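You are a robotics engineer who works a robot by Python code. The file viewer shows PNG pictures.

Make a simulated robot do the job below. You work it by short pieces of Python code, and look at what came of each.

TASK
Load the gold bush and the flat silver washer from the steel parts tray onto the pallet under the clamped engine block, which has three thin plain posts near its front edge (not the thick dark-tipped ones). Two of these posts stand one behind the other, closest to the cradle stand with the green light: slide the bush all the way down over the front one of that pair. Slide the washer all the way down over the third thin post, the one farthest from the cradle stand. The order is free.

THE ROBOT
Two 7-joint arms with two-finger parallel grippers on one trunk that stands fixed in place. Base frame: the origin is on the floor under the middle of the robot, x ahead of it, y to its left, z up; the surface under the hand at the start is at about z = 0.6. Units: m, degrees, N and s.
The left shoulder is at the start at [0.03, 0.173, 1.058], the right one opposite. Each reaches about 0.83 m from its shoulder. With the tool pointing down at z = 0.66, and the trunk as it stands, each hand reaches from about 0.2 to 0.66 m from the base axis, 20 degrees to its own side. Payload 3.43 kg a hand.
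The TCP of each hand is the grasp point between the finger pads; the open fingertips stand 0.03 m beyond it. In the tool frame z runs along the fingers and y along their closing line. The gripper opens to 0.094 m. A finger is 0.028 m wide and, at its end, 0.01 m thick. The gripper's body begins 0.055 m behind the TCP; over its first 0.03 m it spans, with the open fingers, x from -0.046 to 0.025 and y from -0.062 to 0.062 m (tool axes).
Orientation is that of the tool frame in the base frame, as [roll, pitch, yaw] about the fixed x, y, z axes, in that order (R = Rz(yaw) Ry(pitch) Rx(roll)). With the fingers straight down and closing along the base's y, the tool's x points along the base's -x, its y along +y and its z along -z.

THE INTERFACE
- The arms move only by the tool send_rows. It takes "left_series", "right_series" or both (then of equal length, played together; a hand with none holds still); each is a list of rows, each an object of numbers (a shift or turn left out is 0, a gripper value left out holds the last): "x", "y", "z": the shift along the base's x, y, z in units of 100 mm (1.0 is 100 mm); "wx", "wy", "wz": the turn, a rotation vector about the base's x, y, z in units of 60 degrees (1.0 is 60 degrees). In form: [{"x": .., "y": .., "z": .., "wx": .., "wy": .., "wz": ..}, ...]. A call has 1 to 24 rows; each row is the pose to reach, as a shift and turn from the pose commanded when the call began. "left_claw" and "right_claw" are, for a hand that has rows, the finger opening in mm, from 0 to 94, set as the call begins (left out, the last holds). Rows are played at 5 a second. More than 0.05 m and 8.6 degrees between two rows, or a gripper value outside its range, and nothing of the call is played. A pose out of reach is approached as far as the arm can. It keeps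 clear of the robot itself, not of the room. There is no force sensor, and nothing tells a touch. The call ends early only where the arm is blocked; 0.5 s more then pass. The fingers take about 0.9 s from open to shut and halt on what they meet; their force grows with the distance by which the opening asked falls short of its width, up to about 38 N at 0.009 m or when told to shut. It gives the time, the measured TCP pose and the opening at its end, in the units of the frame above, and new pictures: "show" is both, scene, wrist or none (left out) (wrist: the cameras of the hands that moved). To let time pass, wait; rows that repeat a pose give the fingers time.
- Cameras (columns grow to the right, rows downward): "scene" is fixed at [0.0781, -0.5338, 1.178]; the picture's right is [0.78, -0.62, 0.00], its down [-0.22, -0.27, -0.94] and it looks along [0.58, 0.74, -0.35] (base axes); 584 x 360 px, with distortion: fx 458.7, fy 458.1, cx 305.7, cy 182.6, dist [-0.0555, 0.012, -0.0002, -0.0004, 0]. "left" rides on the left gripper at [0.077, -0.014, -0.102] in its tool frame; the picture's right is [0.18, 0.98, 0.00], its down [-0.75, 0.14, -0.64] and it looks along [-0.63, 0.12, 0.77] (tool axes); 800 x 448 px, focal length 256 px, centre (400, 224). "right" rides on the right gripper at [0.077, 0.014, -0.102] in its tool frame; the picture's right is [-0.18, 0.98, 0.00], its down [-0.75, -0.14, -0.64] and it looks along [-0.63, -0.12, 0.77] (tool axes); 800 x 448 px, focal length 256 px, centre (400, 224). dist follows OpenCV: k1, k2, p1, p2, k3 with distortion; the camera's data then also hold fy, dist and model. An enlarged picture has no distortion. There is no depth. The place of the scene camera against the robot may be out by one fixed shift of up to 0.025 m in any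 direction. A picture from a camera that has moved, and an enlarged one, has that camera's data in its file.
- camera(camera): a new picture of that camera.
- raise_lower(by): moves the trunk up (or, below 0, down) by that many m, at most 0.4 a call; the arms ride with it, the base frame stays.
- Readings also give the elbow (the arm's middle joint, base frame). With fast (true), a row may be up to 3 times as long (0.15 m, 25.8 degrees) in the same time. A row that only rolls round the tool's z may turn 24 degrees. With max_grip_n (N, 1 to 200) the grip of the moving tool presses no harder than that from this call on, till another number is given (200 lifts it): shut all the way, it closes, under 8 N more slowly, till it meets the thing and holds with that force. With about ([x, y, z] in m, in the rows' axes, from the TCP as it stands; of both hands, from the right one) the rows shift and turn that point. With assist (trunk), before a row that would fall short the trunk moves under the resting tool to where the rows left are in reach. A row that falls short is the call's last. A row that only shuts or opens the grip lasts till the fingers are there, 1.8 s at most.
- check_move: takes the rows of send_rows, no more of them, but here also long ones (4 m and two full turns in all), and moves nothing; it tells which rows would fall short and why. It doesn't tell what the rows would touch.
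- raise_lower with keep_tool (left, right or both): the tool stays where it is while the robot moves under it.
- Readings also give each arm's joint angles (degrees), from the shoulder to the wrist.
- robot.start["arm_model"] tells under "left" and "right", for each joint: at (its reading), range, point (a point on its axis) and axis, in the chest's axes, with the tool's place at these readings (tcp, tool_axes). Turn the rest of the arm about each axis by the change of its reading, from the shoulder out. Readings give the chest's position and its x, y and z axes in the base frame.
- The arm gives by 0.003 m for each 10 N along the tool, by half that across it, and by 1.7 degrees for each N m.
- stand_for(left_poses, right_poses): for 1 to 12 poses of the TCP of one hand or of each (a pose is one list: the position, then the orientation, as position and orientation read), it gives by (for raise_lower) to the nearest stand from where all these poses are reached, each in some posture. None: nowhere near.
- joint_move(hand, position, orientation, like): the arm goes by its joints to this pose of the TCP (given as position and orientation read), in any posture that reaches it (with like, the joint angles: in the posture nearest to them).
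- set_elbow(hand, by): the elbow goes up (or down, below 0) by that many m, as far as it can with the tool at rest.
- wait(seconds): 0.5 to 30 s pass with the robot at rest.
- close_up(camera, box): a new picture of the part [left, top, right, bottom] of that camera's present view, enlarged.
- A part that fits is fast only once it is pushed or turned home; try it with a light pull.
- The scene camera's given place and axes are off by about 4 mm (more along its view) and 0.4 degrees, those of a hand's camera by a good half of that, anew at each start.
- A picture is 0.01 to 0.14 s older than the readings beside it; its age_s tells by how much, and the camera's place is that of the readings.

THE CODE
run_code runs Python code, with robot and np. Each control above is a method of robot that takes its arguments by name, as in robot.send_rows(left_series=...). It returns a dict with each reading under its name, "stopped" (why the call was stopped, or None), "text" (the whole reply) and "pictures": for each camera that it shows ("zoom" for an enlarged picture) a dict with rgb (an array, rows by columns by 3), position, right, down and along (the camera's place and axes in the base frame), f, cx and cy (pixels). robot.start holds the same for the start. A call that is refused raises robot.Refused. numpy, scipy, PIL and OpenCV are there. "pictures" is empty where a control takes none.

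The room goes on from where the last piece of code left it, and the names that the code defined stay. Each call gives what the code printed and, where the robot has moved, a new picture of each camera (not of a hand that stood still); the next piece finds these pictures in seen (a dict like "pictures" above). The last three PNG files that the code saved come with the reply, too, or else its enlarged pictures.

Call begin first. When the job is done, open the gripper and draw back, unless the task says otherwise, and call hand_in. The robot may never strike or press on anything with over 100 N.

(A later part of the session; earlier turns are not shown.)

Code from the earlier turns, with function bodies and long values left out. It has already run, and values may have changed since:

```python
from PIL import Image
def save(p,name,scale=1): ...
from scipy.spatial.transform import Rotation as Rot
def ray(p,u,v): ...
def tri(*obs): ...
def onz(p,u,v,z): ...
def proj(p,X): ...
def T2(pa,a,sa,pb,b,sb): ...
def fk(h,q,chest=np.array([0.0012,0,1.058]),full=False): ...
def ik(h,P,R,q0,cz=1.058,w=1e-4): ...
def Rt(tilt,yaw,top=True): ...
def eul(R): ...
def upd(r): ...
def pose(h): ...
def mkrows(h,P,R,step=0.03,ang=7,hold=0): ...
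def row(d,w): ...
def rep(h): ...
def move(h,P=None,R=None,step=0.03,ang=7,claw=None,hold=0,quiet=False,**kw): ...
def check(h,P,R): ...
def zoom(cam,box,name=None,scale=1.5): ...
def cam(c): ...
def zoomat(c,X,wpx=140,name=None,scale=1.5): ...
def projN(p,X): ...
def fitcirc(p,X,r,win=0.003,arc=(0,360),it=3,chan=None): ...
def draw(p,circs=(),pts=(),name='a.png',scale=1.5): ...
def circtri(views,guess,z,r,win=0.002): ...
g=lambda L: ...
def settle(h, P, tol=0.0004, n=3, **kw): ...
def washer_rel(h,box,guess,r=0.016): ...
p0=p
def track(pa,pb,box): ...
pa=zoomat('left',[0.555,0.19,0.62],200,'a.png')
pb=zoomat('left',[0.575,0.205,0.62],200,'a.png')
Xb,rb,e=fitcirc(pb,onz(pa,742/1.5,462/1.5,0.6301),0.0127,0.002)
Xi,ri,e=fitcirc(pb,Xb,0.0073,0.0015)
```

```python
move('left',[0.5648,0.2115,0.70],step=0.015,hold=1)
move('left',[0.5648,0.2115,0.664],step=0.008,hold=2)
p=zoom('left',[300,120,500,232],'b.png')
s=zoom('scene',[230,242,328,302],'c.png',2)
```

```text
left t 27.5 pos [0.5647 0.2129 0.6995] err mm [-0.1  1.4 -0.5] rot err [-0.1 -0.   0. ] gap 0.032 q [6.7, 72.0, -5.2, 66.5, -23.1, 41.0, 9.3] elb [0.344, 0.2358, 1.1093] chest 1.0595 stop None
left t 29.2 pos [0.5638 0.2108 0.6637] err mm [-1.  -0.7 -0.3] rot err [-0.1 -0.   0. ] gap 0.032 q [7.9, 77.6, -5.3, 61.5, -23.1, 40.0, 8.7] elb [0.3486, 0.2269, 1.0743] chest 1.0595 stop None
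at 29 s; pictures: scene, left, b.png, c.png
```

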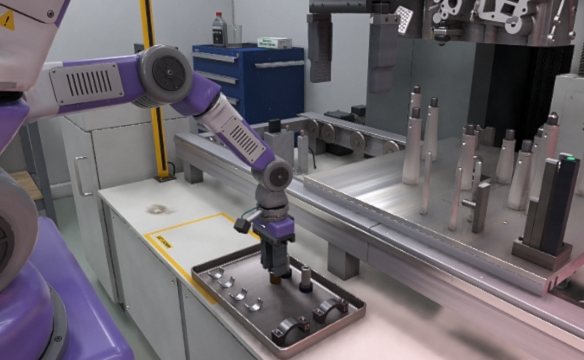

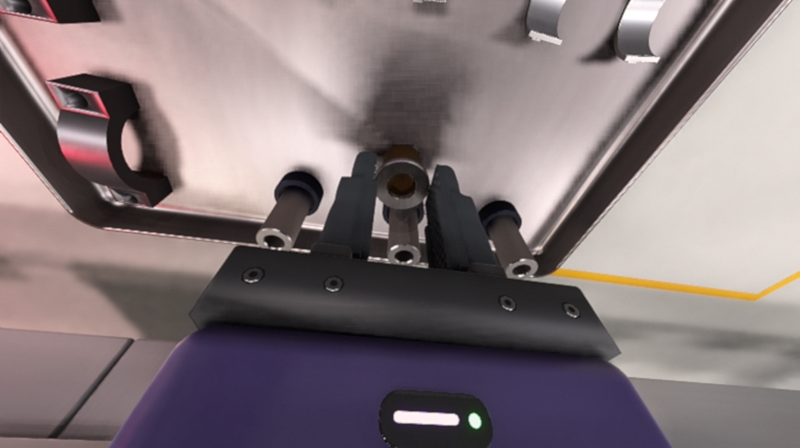

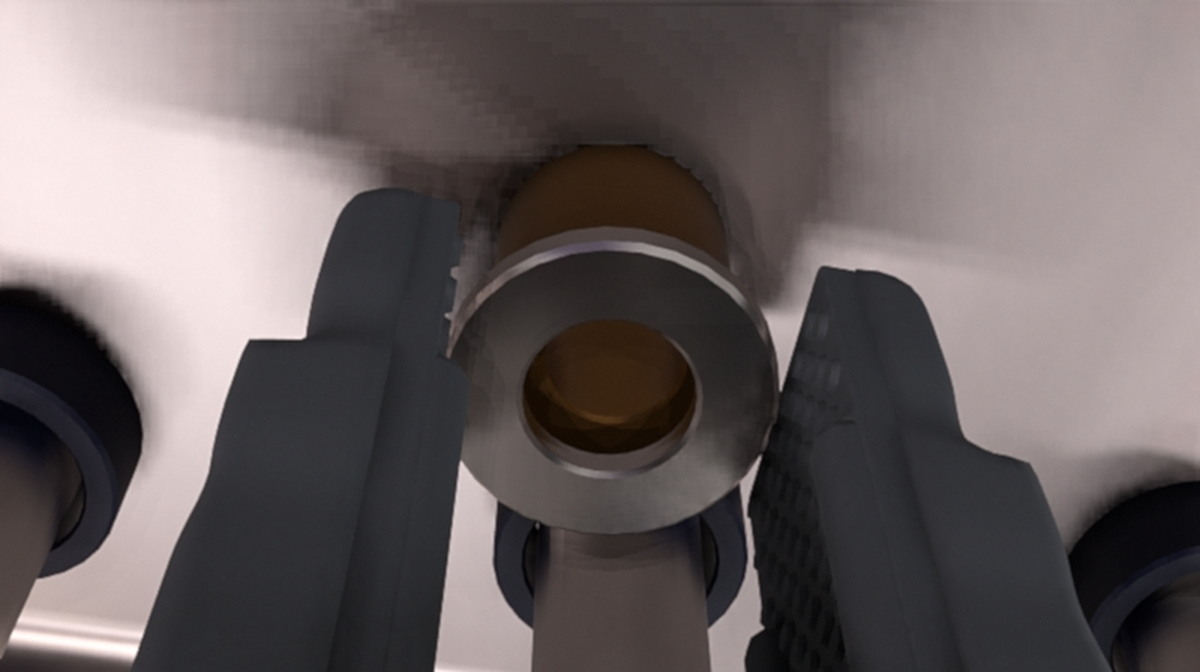

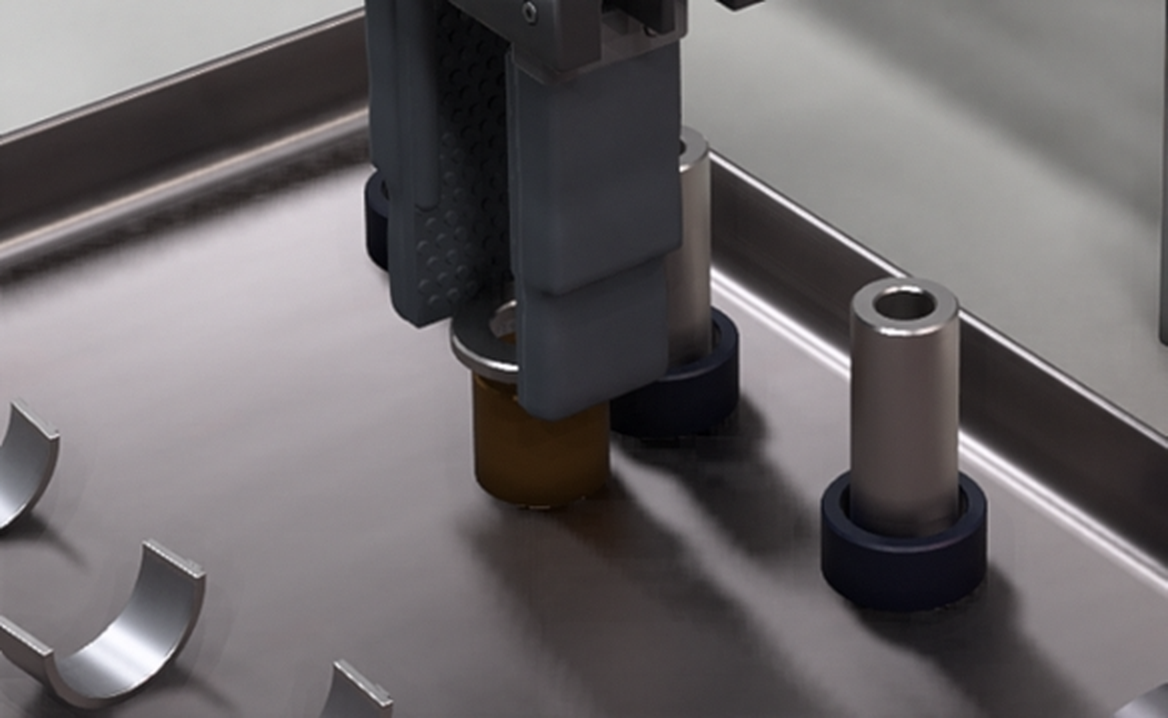

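```python
move('left',[0.5654,0.2115,0.6605],step=0.003,hold=1)
move('left',[0.5654,0.2115,0.6585],step=0.002,hold=2)
p=zoom('left',[300,120,500,232],'a.png')
move('left',claw=46,hold=5)
move('left',[0.5654,0.2115,0.73],step=0.012,hold=1)
p=zoomat('left',[0.565,0.212,0.63],160,'b.png')
s=zoom('scene',[230,242,328,302],'c.png',2)
```

```text
left t 29.9 pos [0.5664 0.2126 0.6605] err mm [1.  1.1 0. ] rot err [-0.1 -0.   0. ] gap 0.032 q [8.2, 78.5, -5.2, 60.2, -23.0, 40.5, 8.4] elb [0.3492, 0.2306, 1.0683] chest 1.0595 stop None
left t 30.8 pos [0.5673 0.2107 0.6589] err mm [ 1.9 -0.8  0.4] rot err [-0.1 -0.   0. ] gap 0.032 q [8.3, 78.8, -5.2, 59.9, -23.0, 40.4, 8.4] elb [0.3491, 0.2313, 1.067] chest 1.0595 stop None
left t 32.8 pos [0.5673 0.2108 0.6589] err mm [ 1.9 -0.7  0.4] rot err [-0.1 -0.   0. ] gap 0.0462 q [8.3, 78.8, -5.2, 59.9, -23.0, 40.4, 8.4] elb [0.3491, 0.2313, 1.067] chest 1.0595 stop None
left t 34.5 pos [0.5654 0.2099 0.7295] err mm [ 0.  -1.6 -0.5] rot err [-0.1 -0.   0. ] gap 0.0462 q [5.5, 68.0, -5.3, 68.9, -22.4, 42.7, 9.2] elb [0.34, 0.2355, 1.1303] chest 1.0595 stop None
at 35 s; pictures: scene, left, a.png, b.png, c.png
```

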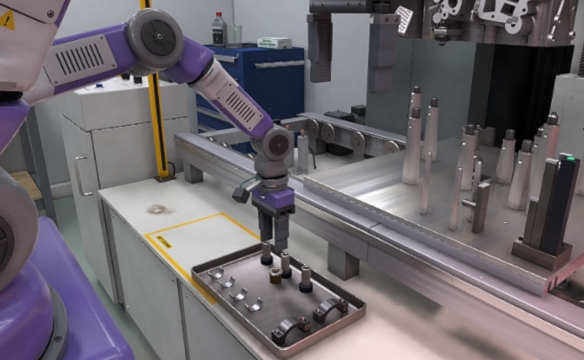

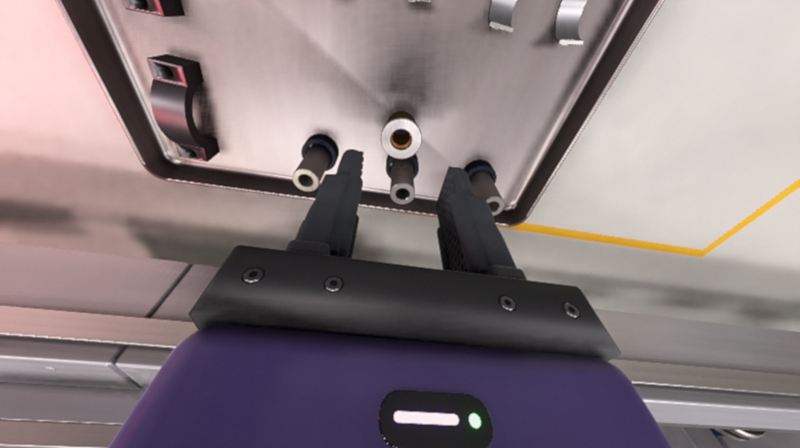

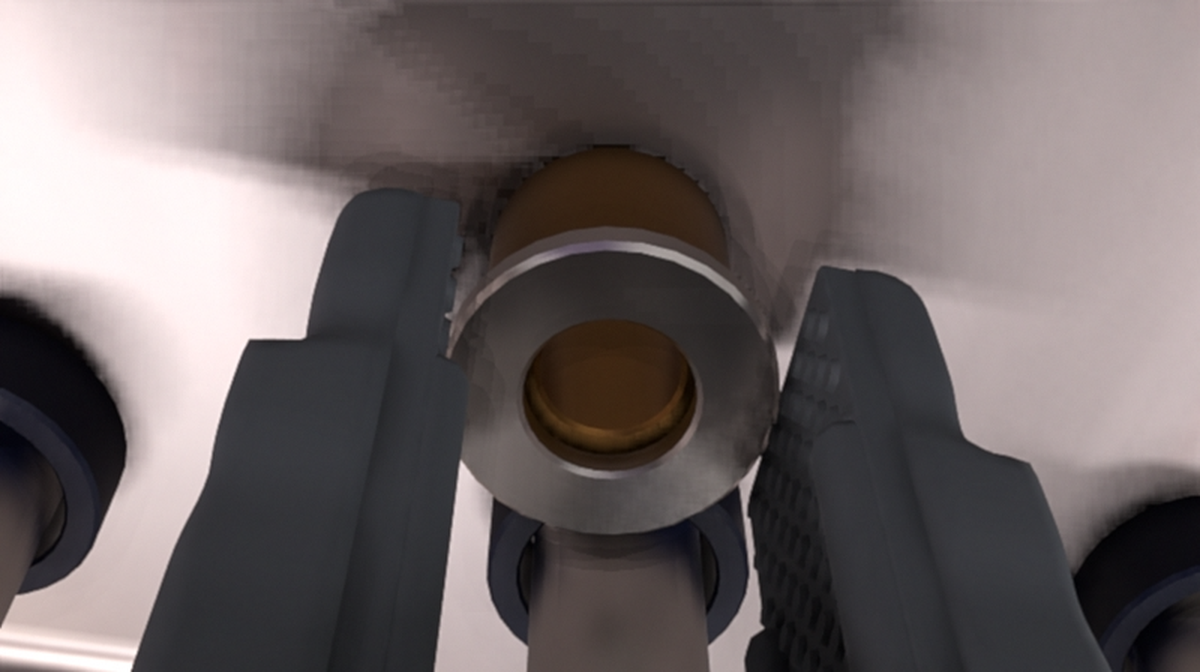

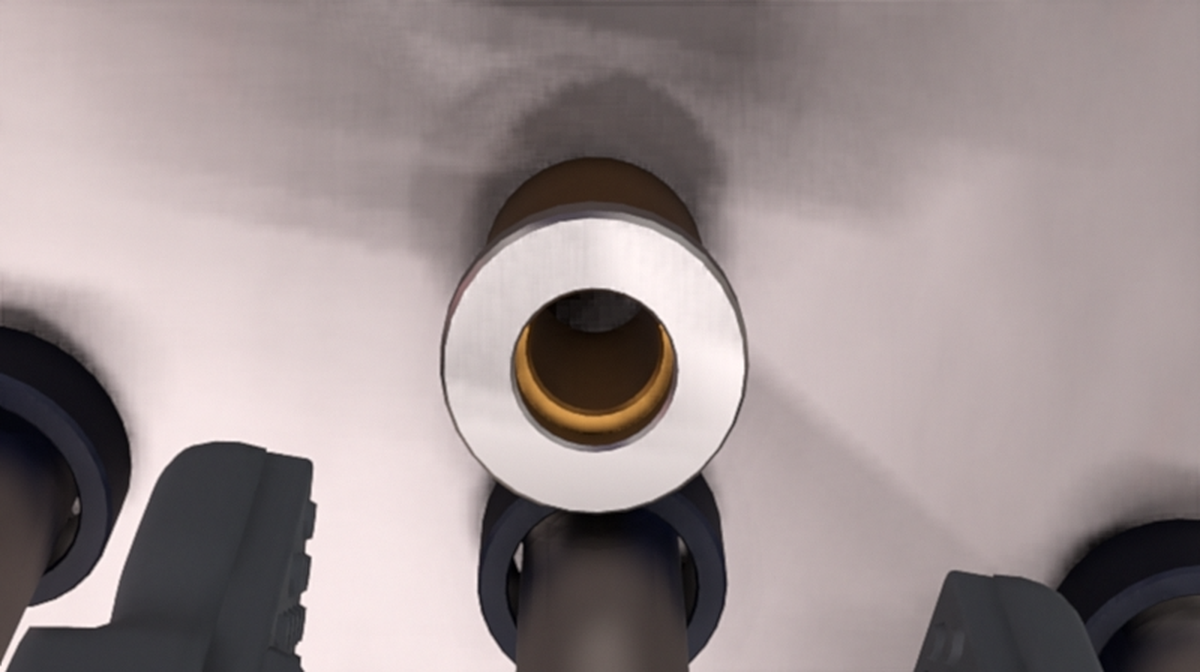

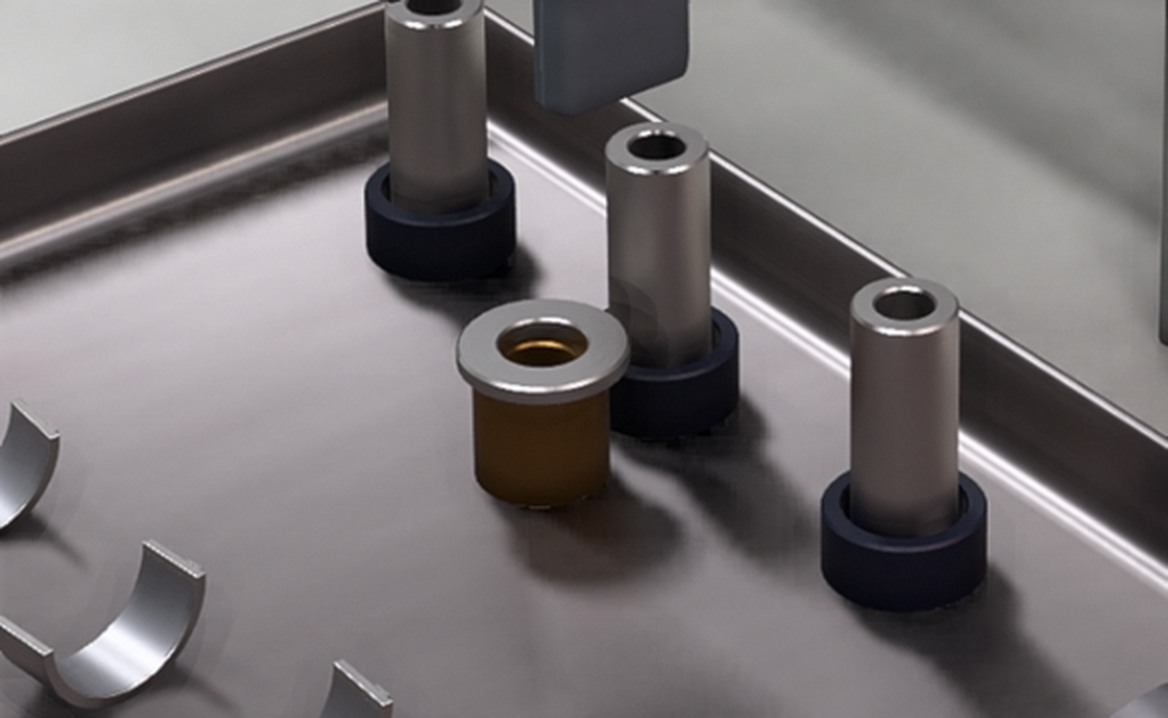

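```python
move('left',[0.50,0.25,0.85],step=0.04)
move('left',[0.45,0.40,1.0],step=0.04)
move('right',[0.47,-0.12,1.0],step=0.04)
Rz=lambda a:Rot.from_euler('z',a,degrees=True).as_matrix()
move('right',R=Rz(90)@Rt(0,0,False),ang=15)
move('right',R=Rz(175)@Rt(0,0,False),ang=15)
check('right',[0.62,-0.08,1.0],Rt(45,0))
move('right',[0.62,-0.08,1.0],Rt(45,0),ang=5,hold=1)
```

```text
left t 35.8 pos [0.5007 0.2482 0.8489] err mm [ 0.7 -1.8 -1.1] rot err [-0.1 -0.1 -0. ] gap 0.0462 q [4.2, 42.9, -6.6, 93.7, -22.9, 42.6, 7.9] elb [0.2761, 0.2687, 1.2501] chest 1.0595 stop None
left t 37.4 pos [0.452  0.4005 0.9983] err mm [ 2.   0.5 -1.7] rot err [-0.2 -0.   0. ] gap 0.0462 q [16.9, 23.5, -5.8, 86.4, -18.1, 63.6, -14.9] elb [0.1829, 0.3166, 1.3069] chest 1.0595 stop None
right t 38.6 pos [ 0.4716 -0.1186  1.    ] err mm [1.6 1.4 0. ] rot err [0.  0.1 0. ] gap 0.0938 q [-13.8, 29.6, -1.4, 95.9, -21.7, 60.9, 24.3] elb [0.2172, -0.2197, 1.3206] chest 1.0595 stop None
right t 40.2 pos [ 0.4692 -0.1205  0.9986] err mm [-0.8 -0.5 -1.4] rot err [-0.   0.2  0.1] gap 0.0938 q [-0.9, 30.2, 16.2, 96.3, -30.8, 63.9, -58.6] elb [0.2205, -0.2539, 1.3069] chest 1.0595 stop None
right t 41.7 pos [ 0.469  -0.1193  1.0004] err mm [-1.   0.7  0.4] rot err [-0.1  0.   0.3] gap 0.0938 q [10.3, 32.9, 32.2, 96.3, -39.3, 67.9, -137.3] elb [0.2312, -0.2763, 1.2933] chest 1.0595 stop None
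every row is in reach
right t 44.2 pos [ 0.6196 -0.0803  0.9996] err mm [-0.4 -0.3 -0.4] rot err [ 0.1 -0.1 -0.2] gap 0.0938 q [-2.4, 38.6, 17.1, 97.5, -92.8, 32.9, -97.5] elb [0.2587, -0.235, 1.2806] chest 1.0579 stop None
at 44 s; pictures: scene, right, left
```

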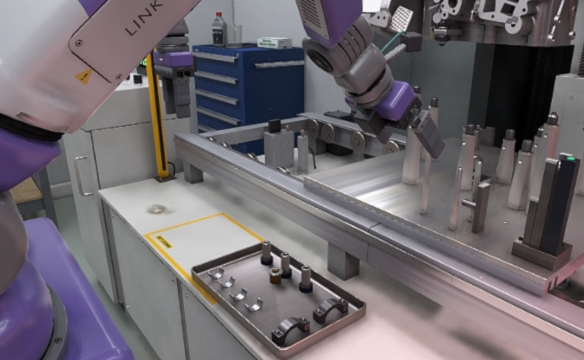

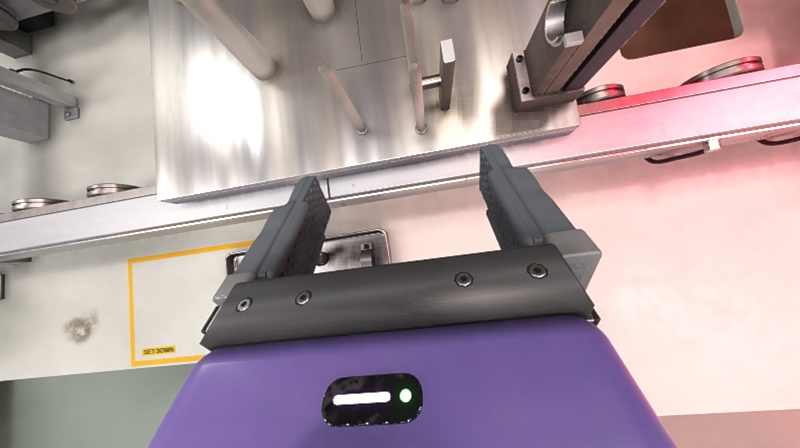

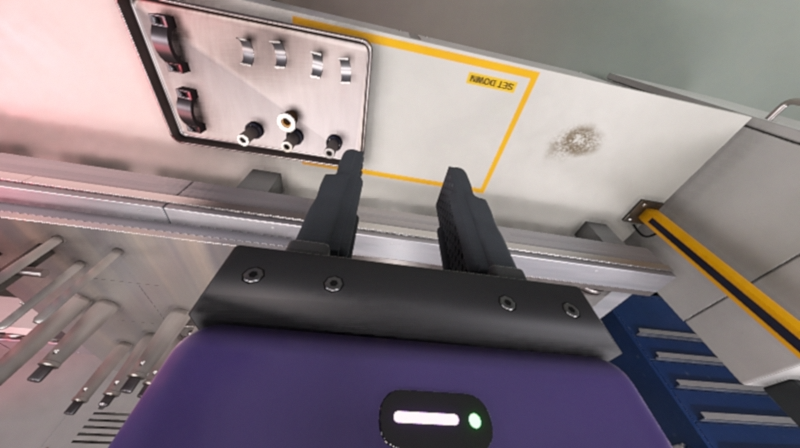

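```python
VR=[zoom('right',[290,20,500,145],'a.png')]
check('left',[0.56,0.30,1.05],Rt(60,-45,False))
move('left',[0.56,0.30,1.05],Rt(60,-45,False),ang=6,claw=94,hold=1)
pl=cam('left');save(pl,'b.png',1.6)
```

```text
every row is in reach
left t 47.5 pos [0.5604 0.2992 1.0514] err mm [ 0.4 -0.8  1.4] rot err [-0.  -0.1  0.1] gap 0.094 q [51.6, 29.2, 34.8, 90.7, 34.5, 42.0, -98.5] elb [0.16, 0.3875, 1.263] chest 1.0581 stop None
at 47 s; pictures: scene, left, a.png, b.png
```

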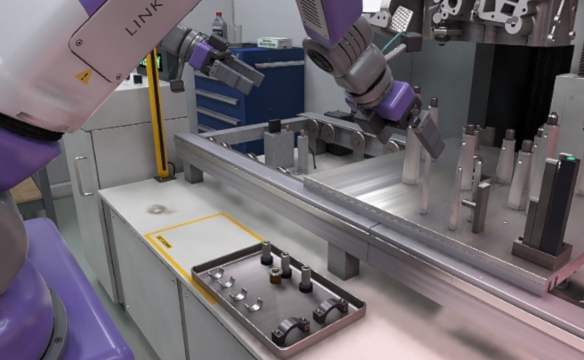

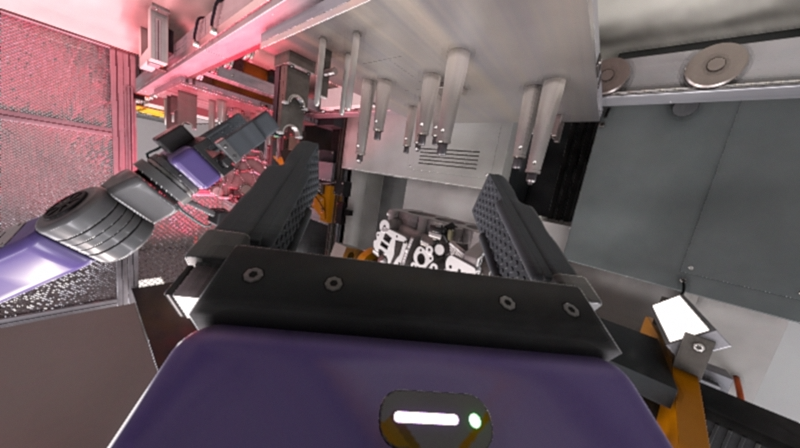

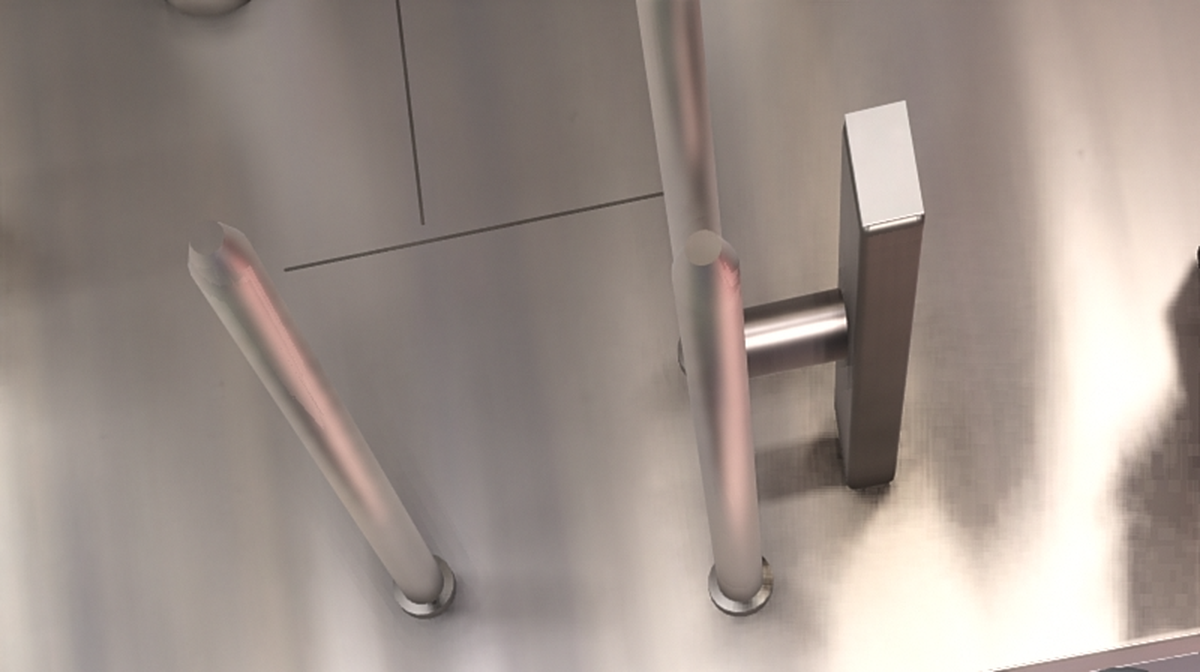

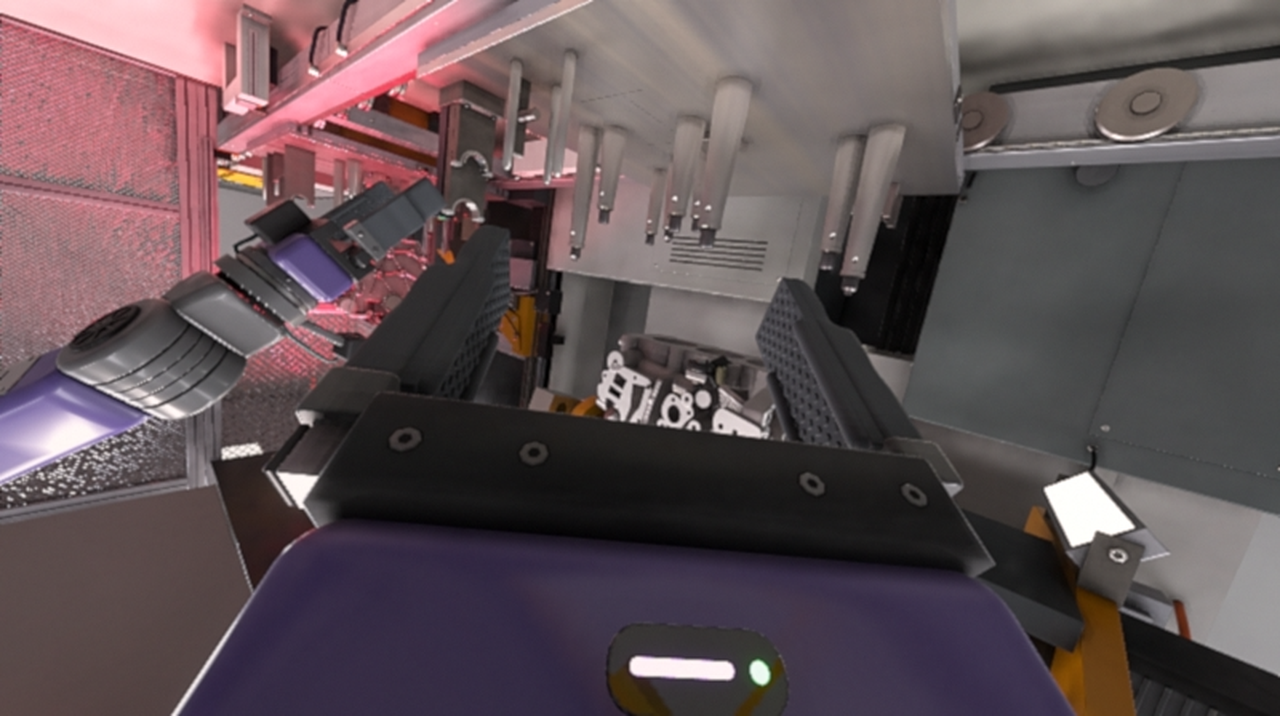

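```python
sc=cam('scene')
print('block boss',tri((sc,506,26),(pl,614/1.6,358/1.6)))
print('block clamp',tri((sc,440,36),(pl,703/1.6,368/1.6)))
zl=zoom('left',[260,15,420,150],'a.png',1.5)
zb=zoom('left',[330,190,500,285]);Image.fromarray(zb['rgb'][::-1,::-1]).resize((1200,672)).save('b.png')
zs=zoom('scene',[350,0,584,130],'c.png',2)
```

```text
block boss (array([ 0.9487, -0.0533,  1.1548]), [0.0042, 0.0042])
block clamp (array([0.9579, 0.1041, 1.1309]), [0.0025, 0.0025])
at 47 s; pictures: a.png, b.png, c.png
```

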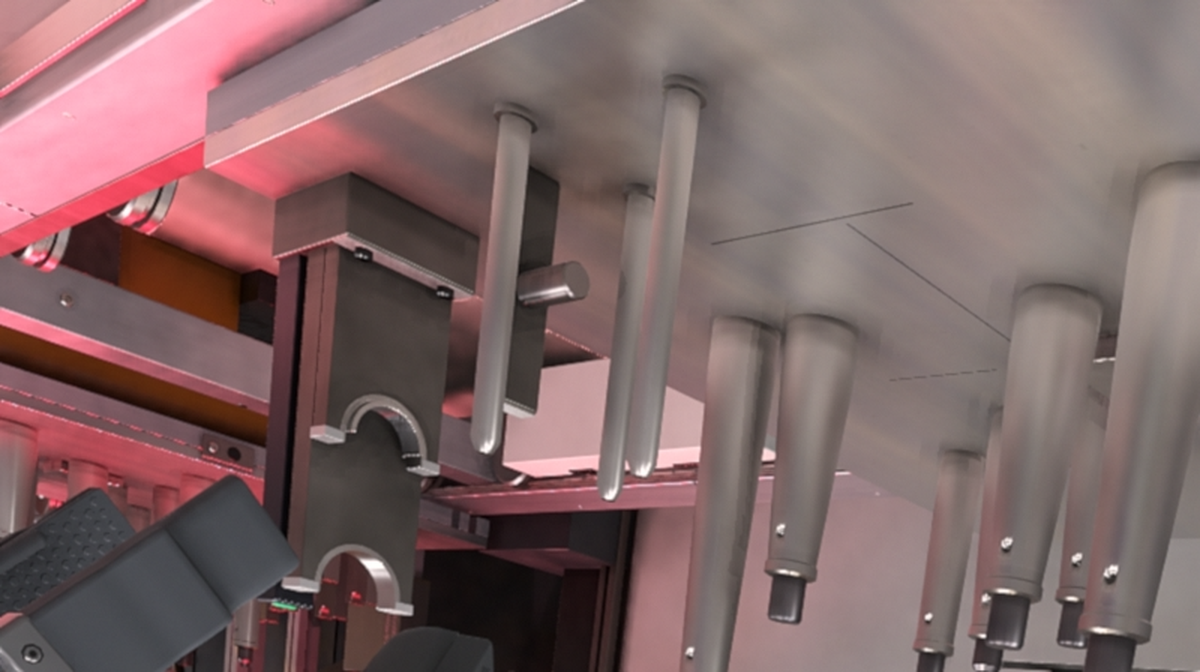

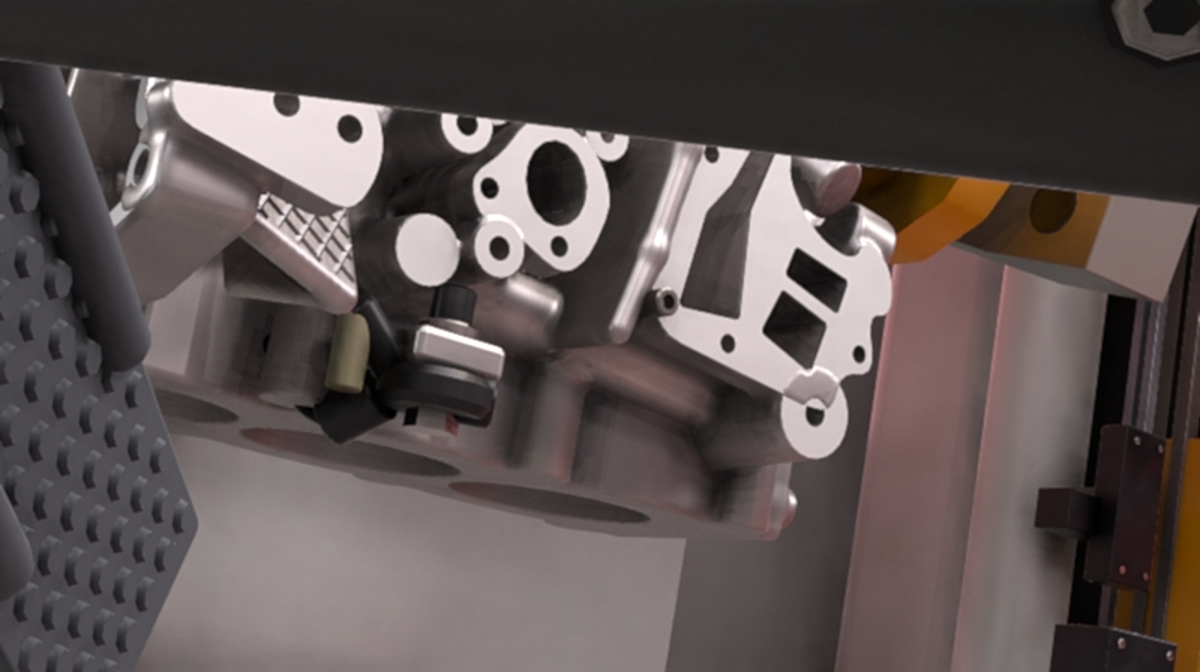

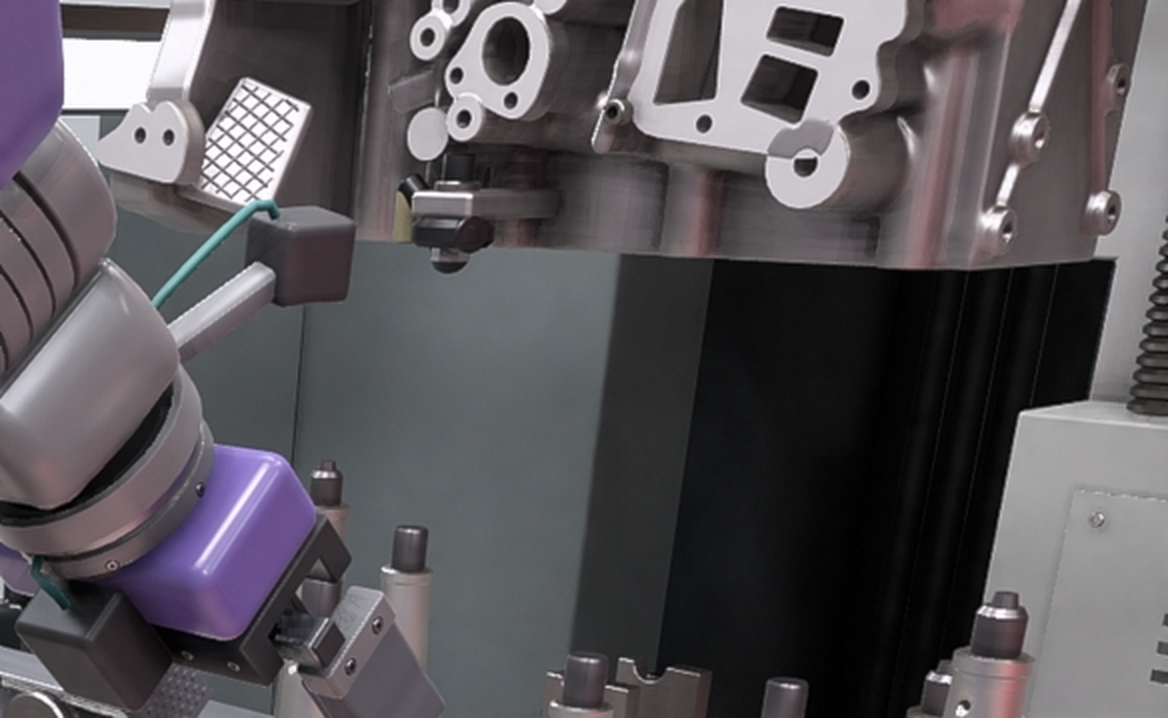

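```python
print('W top',T2(VR[0],(206,238),1.5,zl,(641,474),1.5))
print('F top',T2(VR[0],(703,247),1.5,zl,(485,450),1.5))
print('W base',T2(VR[0],(425,586),1.5,zl,(684,94),1.5))
print('F base',T2(VR[0],(741,583),1.5,zl,(515,120),1.5))
pr=cam('right')
print('cradle',tri((pr,573,38),(zl,300/1.5,587/1.5)))
print('T top',T2(VR[0],(884,163),1.5,zl,(518,410),1.5))
move('right',[0.70,-0.06,0.985],step=0.02,hold=2)
VR.append(zoomat('right',[0.76,-0.062,0.92],240,'a.png'))
move('right',[0.745,-0.06,0.985],step=0.02,hold=2)
VR.append(zoomat('right',[0.76,-0.062,0.92],240,'b.png'))
```

```text
W top (array([ 0.7713, -0.023 ,  0.9258]), [0.0001, 0.0001])
F top (array([ 0.7564, -0.1019,  0.9183]), [0.0003, 0.0003])
W base (array([ 0.7712, -0.0237,  0.7991]), [0.0004, 0.0004])
F base (array([ 0.7556, -0.1022,  0.7999]), [0.0007, 0.0007])
cradle (array([ 0.7213, -0.1921,  0.9742]), [0.0094, 0.0094])
T top (array([ 0.7891, -0.1364,  0.8884]), [0.0016, 0.0016])
right t 49.0 pos [ 0.6982 -0.0604  0.9848] err mm [-1.8 -0.4 -0.2] rot err [ 0.1 -0.1 -0.2] gap 0.0938 q [-3.3, 53.5, 19.1, 72.9, -82.2, 35.7, -115.5] elb [0.3072, -0.2054, 1.2197] chest 1.0581 stop None
right t 50.3 pos [ 0.7468 -0.0587  0.9848] err mm [ 1.8  1.3 -0.2] rot err [-0.  -0.2 -0.2] gap 0.0938 q [-3.3, 63.7, 23.2, 53.0, -74.6, 39.8, -131.5] elb [0.3315, -0.1825, 1.1738] chest 1.0581 stop None
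at 50 s; pictures: scene, right, a.png, b.png
```

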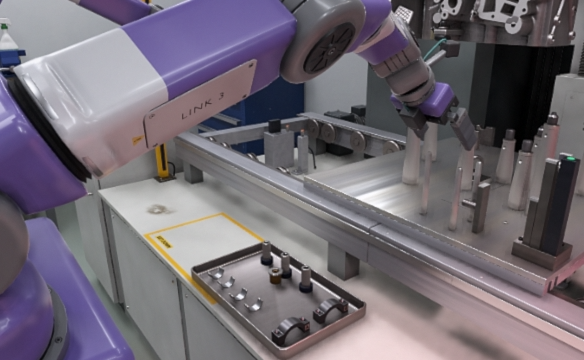

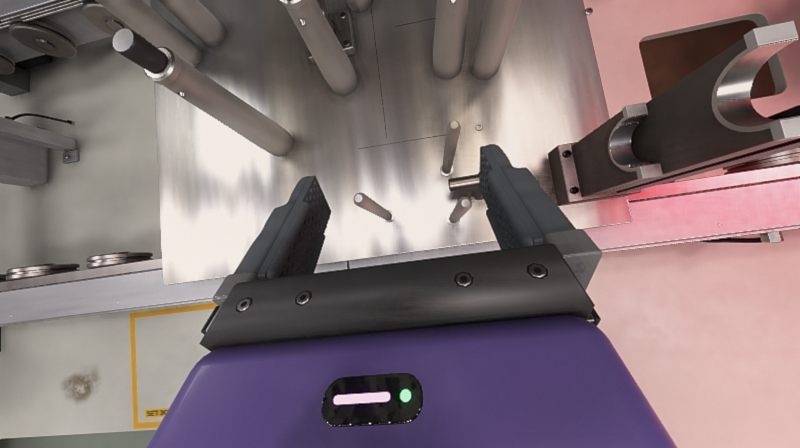

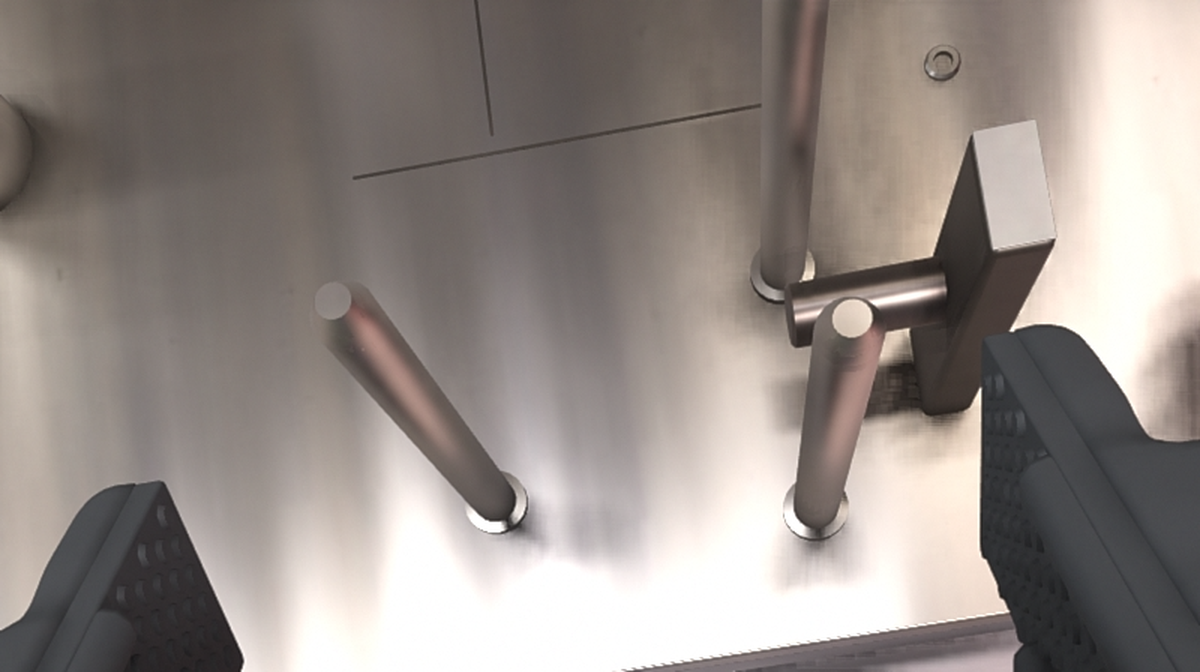

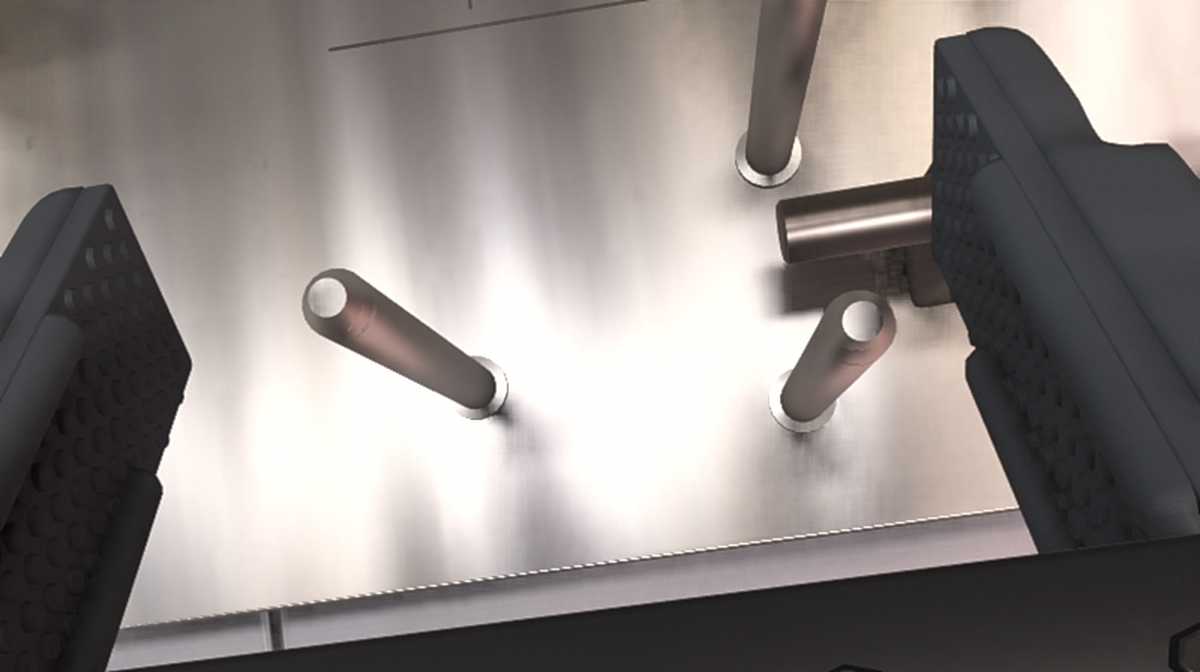

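```python
def tr3(L,V=VR): return tri(*[(p,a[0]/1.5,a[1]/1.5) for p,a in zip(V,L) if a])
print('W top',tr3([(206,238),(333,301),(327,298)]))
print('F top',tr3([(703,247),(852,318),(862,321)]))
print('W base',tr3([(425,586),(497,502),(477,387)]))
print('F base',tr3([(741,583),(816,508),(802,400)]))
print('R base',tr3([None,(783,271),(768,155)]))
print('T corner fl',tr3([(863,225),(993,250),None]))
print('T corner fr',tr3([(922,213),(1054,237),None]))
print('peg end',tr3([None,(793,315),(783,232)]), tri((VR[2],783/1.5,232/1.5),(zl,574/1.5,280/1.5)))
pr2=cam('right')
print('cradle front tip',tri((pr,573,38),(pr2,778,130)))
# fingertip corners in tool frame as seen by the camera
p=VR[2];P,R=p['tool']
for u,v in [(110,184),(192,362),(934,41),(932,255)]:
    o,d=ray(p,u/1.5,v/1.5);o=R.T@(o-P);d=R.T@d;print((o+d*(0.03-o[2])/d[2]).round(4))
for p in VR: P,R=p['tool'];print((R.T@(p['position']-P)).round(4),(R.T@p['along']).round(4),(R.T@p['right']).round(4))
for p,L in zip(VR[1:],[[(333,301),(852,318)],[(327,298),(862,321)]]):
    for (u,v),z in zip(L,(0.926,0.919)): print(fitcirc(p,onz(p,u/1.5,v/1.5,z),0.003,0.0008))
print([onz(VR[2],u/1.5,v/1.5,0.91) for u,v in[(826,325),(897,325)]],[onz(VR[2],u/1.5,v/1.5,0.8) for u,v in[(769,400),(836,400)]])
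```

```text
W top (array([ 0.771 , -0.0225,  0.9261]), [0.0006, 0.0005, 0.0002])
F top (array([ 0.7563, -0.1013,  0.9186]), [0.0006, 0.0006, 0.0001])
W base (array([ 0.7715, -0.023 ,  0.7991]), [0.0005, 0.0004, 0.0002])
F base (array([ 0.7565, -0.1015,  0.7992]), [0.0006, 0.0004, 0.0002])
R base (array([ 0.8181, -0.1024,  0.7974]), [0.0001, 0.0001])
T corner fl (array([ 0.7751, -0.1307,  0.8897]), [0.0006, 0.0006])
T corner fr (array([ 0.776 , -0.1415,  0.8882]), [0.0005, 0.0005])
peg end (array([ 0.7883, -0.0989,  0.8431]), [0.0001, 0.0001]) (array([ 0.7872, -0.0994,  0.8438]), [0.001, 0.001])
cradle front tip (array([ 0.7458, -0.2242,  0.9609]), [0.0246, 0.0246])
[ 0.0137 -0.0477  0.03  ]
[-0.0129 -0.0475  0.03  ]
[0.0136 0.047  0.03  ]
[-0.0141  0.0471  0.03  ]
[ 0.0777  0.0158 -0.1011] [-0.6303 -0.1178  0.7674] [-1.842e-01  9.829e-01 -4.000e-04]
[ 0.0782  0.0138 -0.1011] [-0.6318 -0.1158  0.7664] [-0.182   0.9833 -0.0014]
[ 0.078   0.0152 -0.1031] [-0.6321 -0.1193  0.7656] [-1.855e-01  9.827e-01  2.000e-04]
(array([ 0.77078665, -0.02210645,  0.926     ]), np.float64(0.002928067699479373), 5.0151837902731805e-05)
(array([ 0.75592603, -0.1006141 ,  0.919     ]), np.float64(0.002984554533138867), 3.8583774665977436e-05)
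(array([ 0.77119704, -0.02235606,  0.926     ]), np.float64(0.003018859752979241), 4.758664376938162e-05)
(array([ 0.75614535, -0.10133286,  0.919     ]), np.float64(0.00295810008447367), 6.113861399307131e-05)
[array([ 0.7577, -0.097 ,  0.91  ]), array([ 0.756 , -0.1077,  0.91  ])] [array([ 0.7575, -0.0935,  0.8   ]), array([ 0.7552, -0.1091,  0.8   ])]
at 50 s; pictures: none, as the robot has not moved
```

```python
PW=np.array([0.7710,-0.0224,0.926]);PF=np.array([0.7562,-0.1012,0.9187])
move('left',[0.52,0.40,1.08],step=0.04)
move('right',[0.56,-0.03,0.98],step=0.04)
Rp=Rt(45,20)
check('right',[0.54,0.20,0.74],Rp)
move('right',[0.51,0.12,0.85],Rp,step=0.035)
move('right',[0.545,0.205,0.73],Rp,step=0.03,claw=48,hold=2)
G=[zoomat('right',[0.565,0.212,0.631],180,'a.png')]
```

```text
left t 51.4 pos [0.5188 0.4001 1.0796] err mm [-1.2  0.1 -0.4] rot err [ 0.2 -0.   0.1] gap 0.094 q [60.4, 27.5, 32.6, 79.9, 33.1, 59.6, -99.0] elb [0.1327, 0.4026, 1.2647] chest 1.0581 stop None
right t 52.8 pos [ 0.5603 -0.0321  0.98  ] err mm [ 0.3 -2.1  0. ] rot err [ 0.1 -0.2 -0.2] gap 0.0938 q [-10.4, 37.0, 14.7, 109.6, -103.6, 37.3, -77.2] elb [0.2456, -0.2084, 1.2992] chest 1.0586 stop None
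every row is in reach
right t 54.4 pos [0.5072 0.1175 0.8514] err mm [-2.8 -2.5  1.4] rot err [-0.3 -0.1 -0.3] gap 0.0938 q [-15.8, 60.6, 18.8, 107.7, -130.9, 41.6, -61.0] elb [0.3137, -0.1302, 1.2092] chest 1.0585 stop None
right t 56.1 pos [0.5431 0.2045 0.7306] err mm [-1.9 -0.5  0.6] rot err [-0.2  0.1 -0.2] gap 0.0488 q [-21.7, 87.8, 16.7, 75.7, -129.9, 38.3, -65.9] elb [0.3252, -0.0443, 1.0813] chest 1.0588 stop None
at 56 s; pictures: scene, right, left, a.png
```

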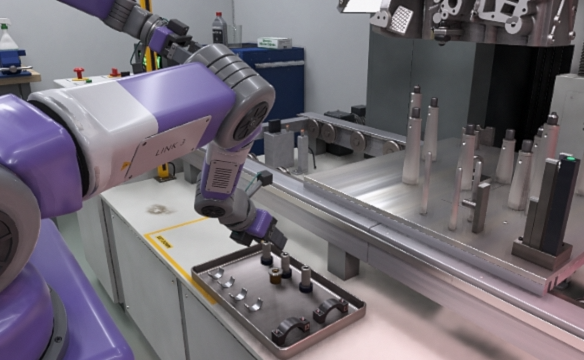

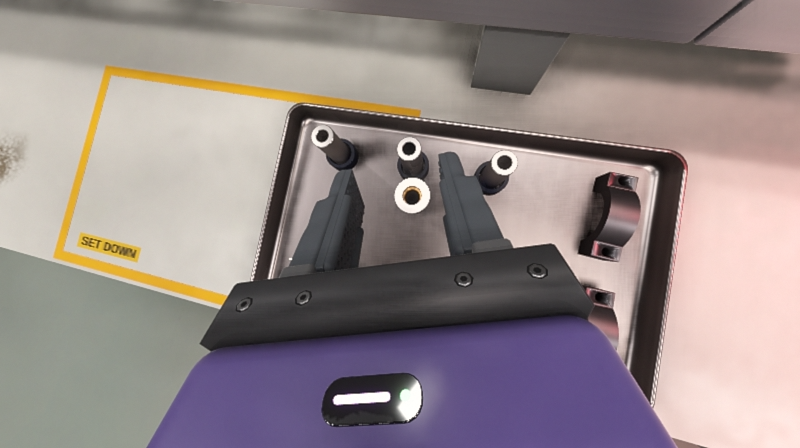

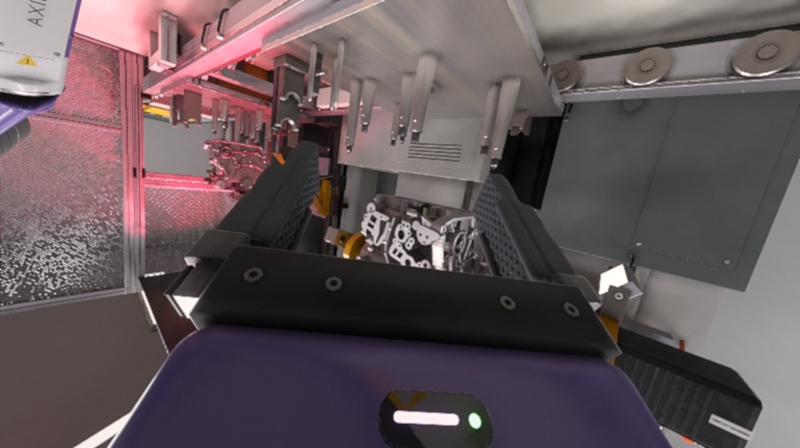

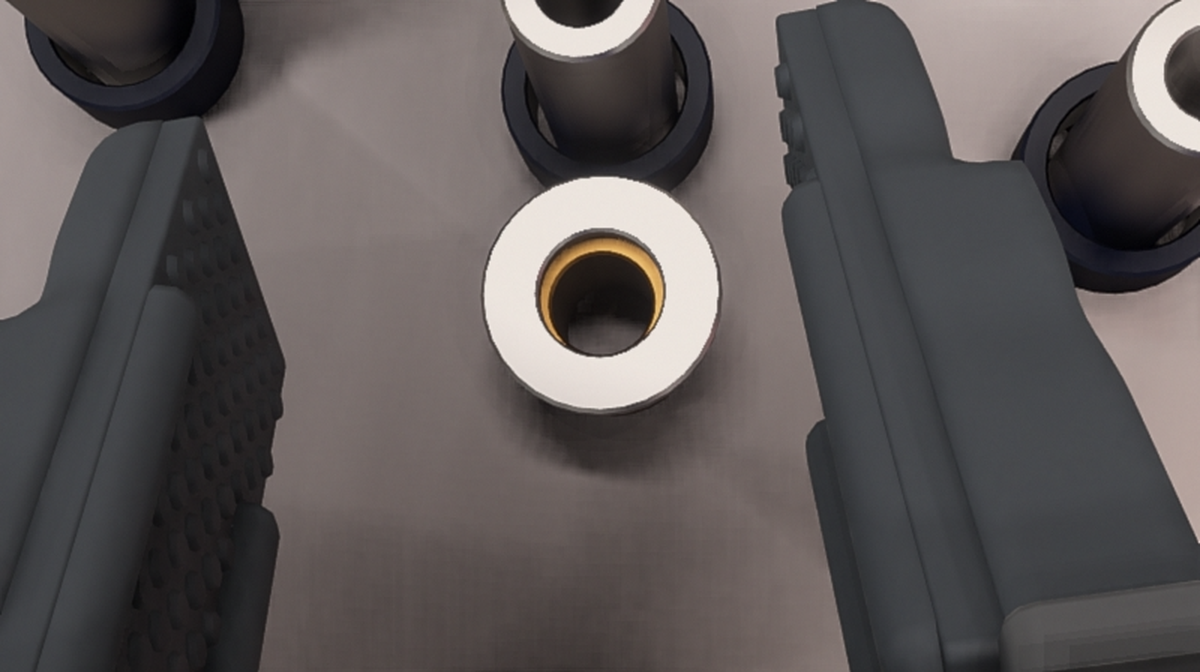

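```python
p=G[0];Xw,rw,e=fitcirc(p,onz(p,602/1.5,293/1.5,0.6315),0.0088,0.0015);print(Xw,rw,e);print(fitcirc(p,Xw,0.0158,0.0015))
Gw=np.array([-0.0085,0,0.0245])
Tg=Xw-np.array([0,0,0.002])-Rp@Gw;print(Tg)
check('right',Tg,Rp)
move('right',Tg+[0,0,0.025],step=0.012,hold=2)
p=zoom('right',[310,125,490,226],'a.png');G.append(p)
X2,r2,e=fitcirc(p,Xw,0.0088,0.0025);print(X2,r2,e,fitcirc(p,X2,0.0158,0.0015))
s=zoom('scene',[220,225,330,302],'c.png',2)
```

```text
[0.57073948 0.21296446 0.6315    ] 0.008840432499828152 4.076631517251506e-05
(array([0.57079028, 0.21297435, 0.6315    ]), np.float64(0.01583063679379826), 4.2479303795051396e-05)
[0.56010807 0.20909494 0.65283452]
every row is in reach
right t 57.5 pos [0.5593 0.2086 0.6783] err mm [-0.8 -0.5  0.5] rot err [-0.2  0.1 -0.2] gap 0.0488 q [-21.7, 97.4, 14.5, 62.5, -130.1, 33.4, -67.6] elb [0.3178, -0.0297, 1.0315] chest 1.0588 stop None
[0.5701218 0.2128388 0.6315   ] 0.008793687668415652 2.7187474167995364e-05 (array([0.57016092, 0.21283129, 0.6315    ]), np.float64(0.01569391923269356), 3.9145089859698654e-05)
at 58 s; pictures: scene, right, a.png, c.png
```

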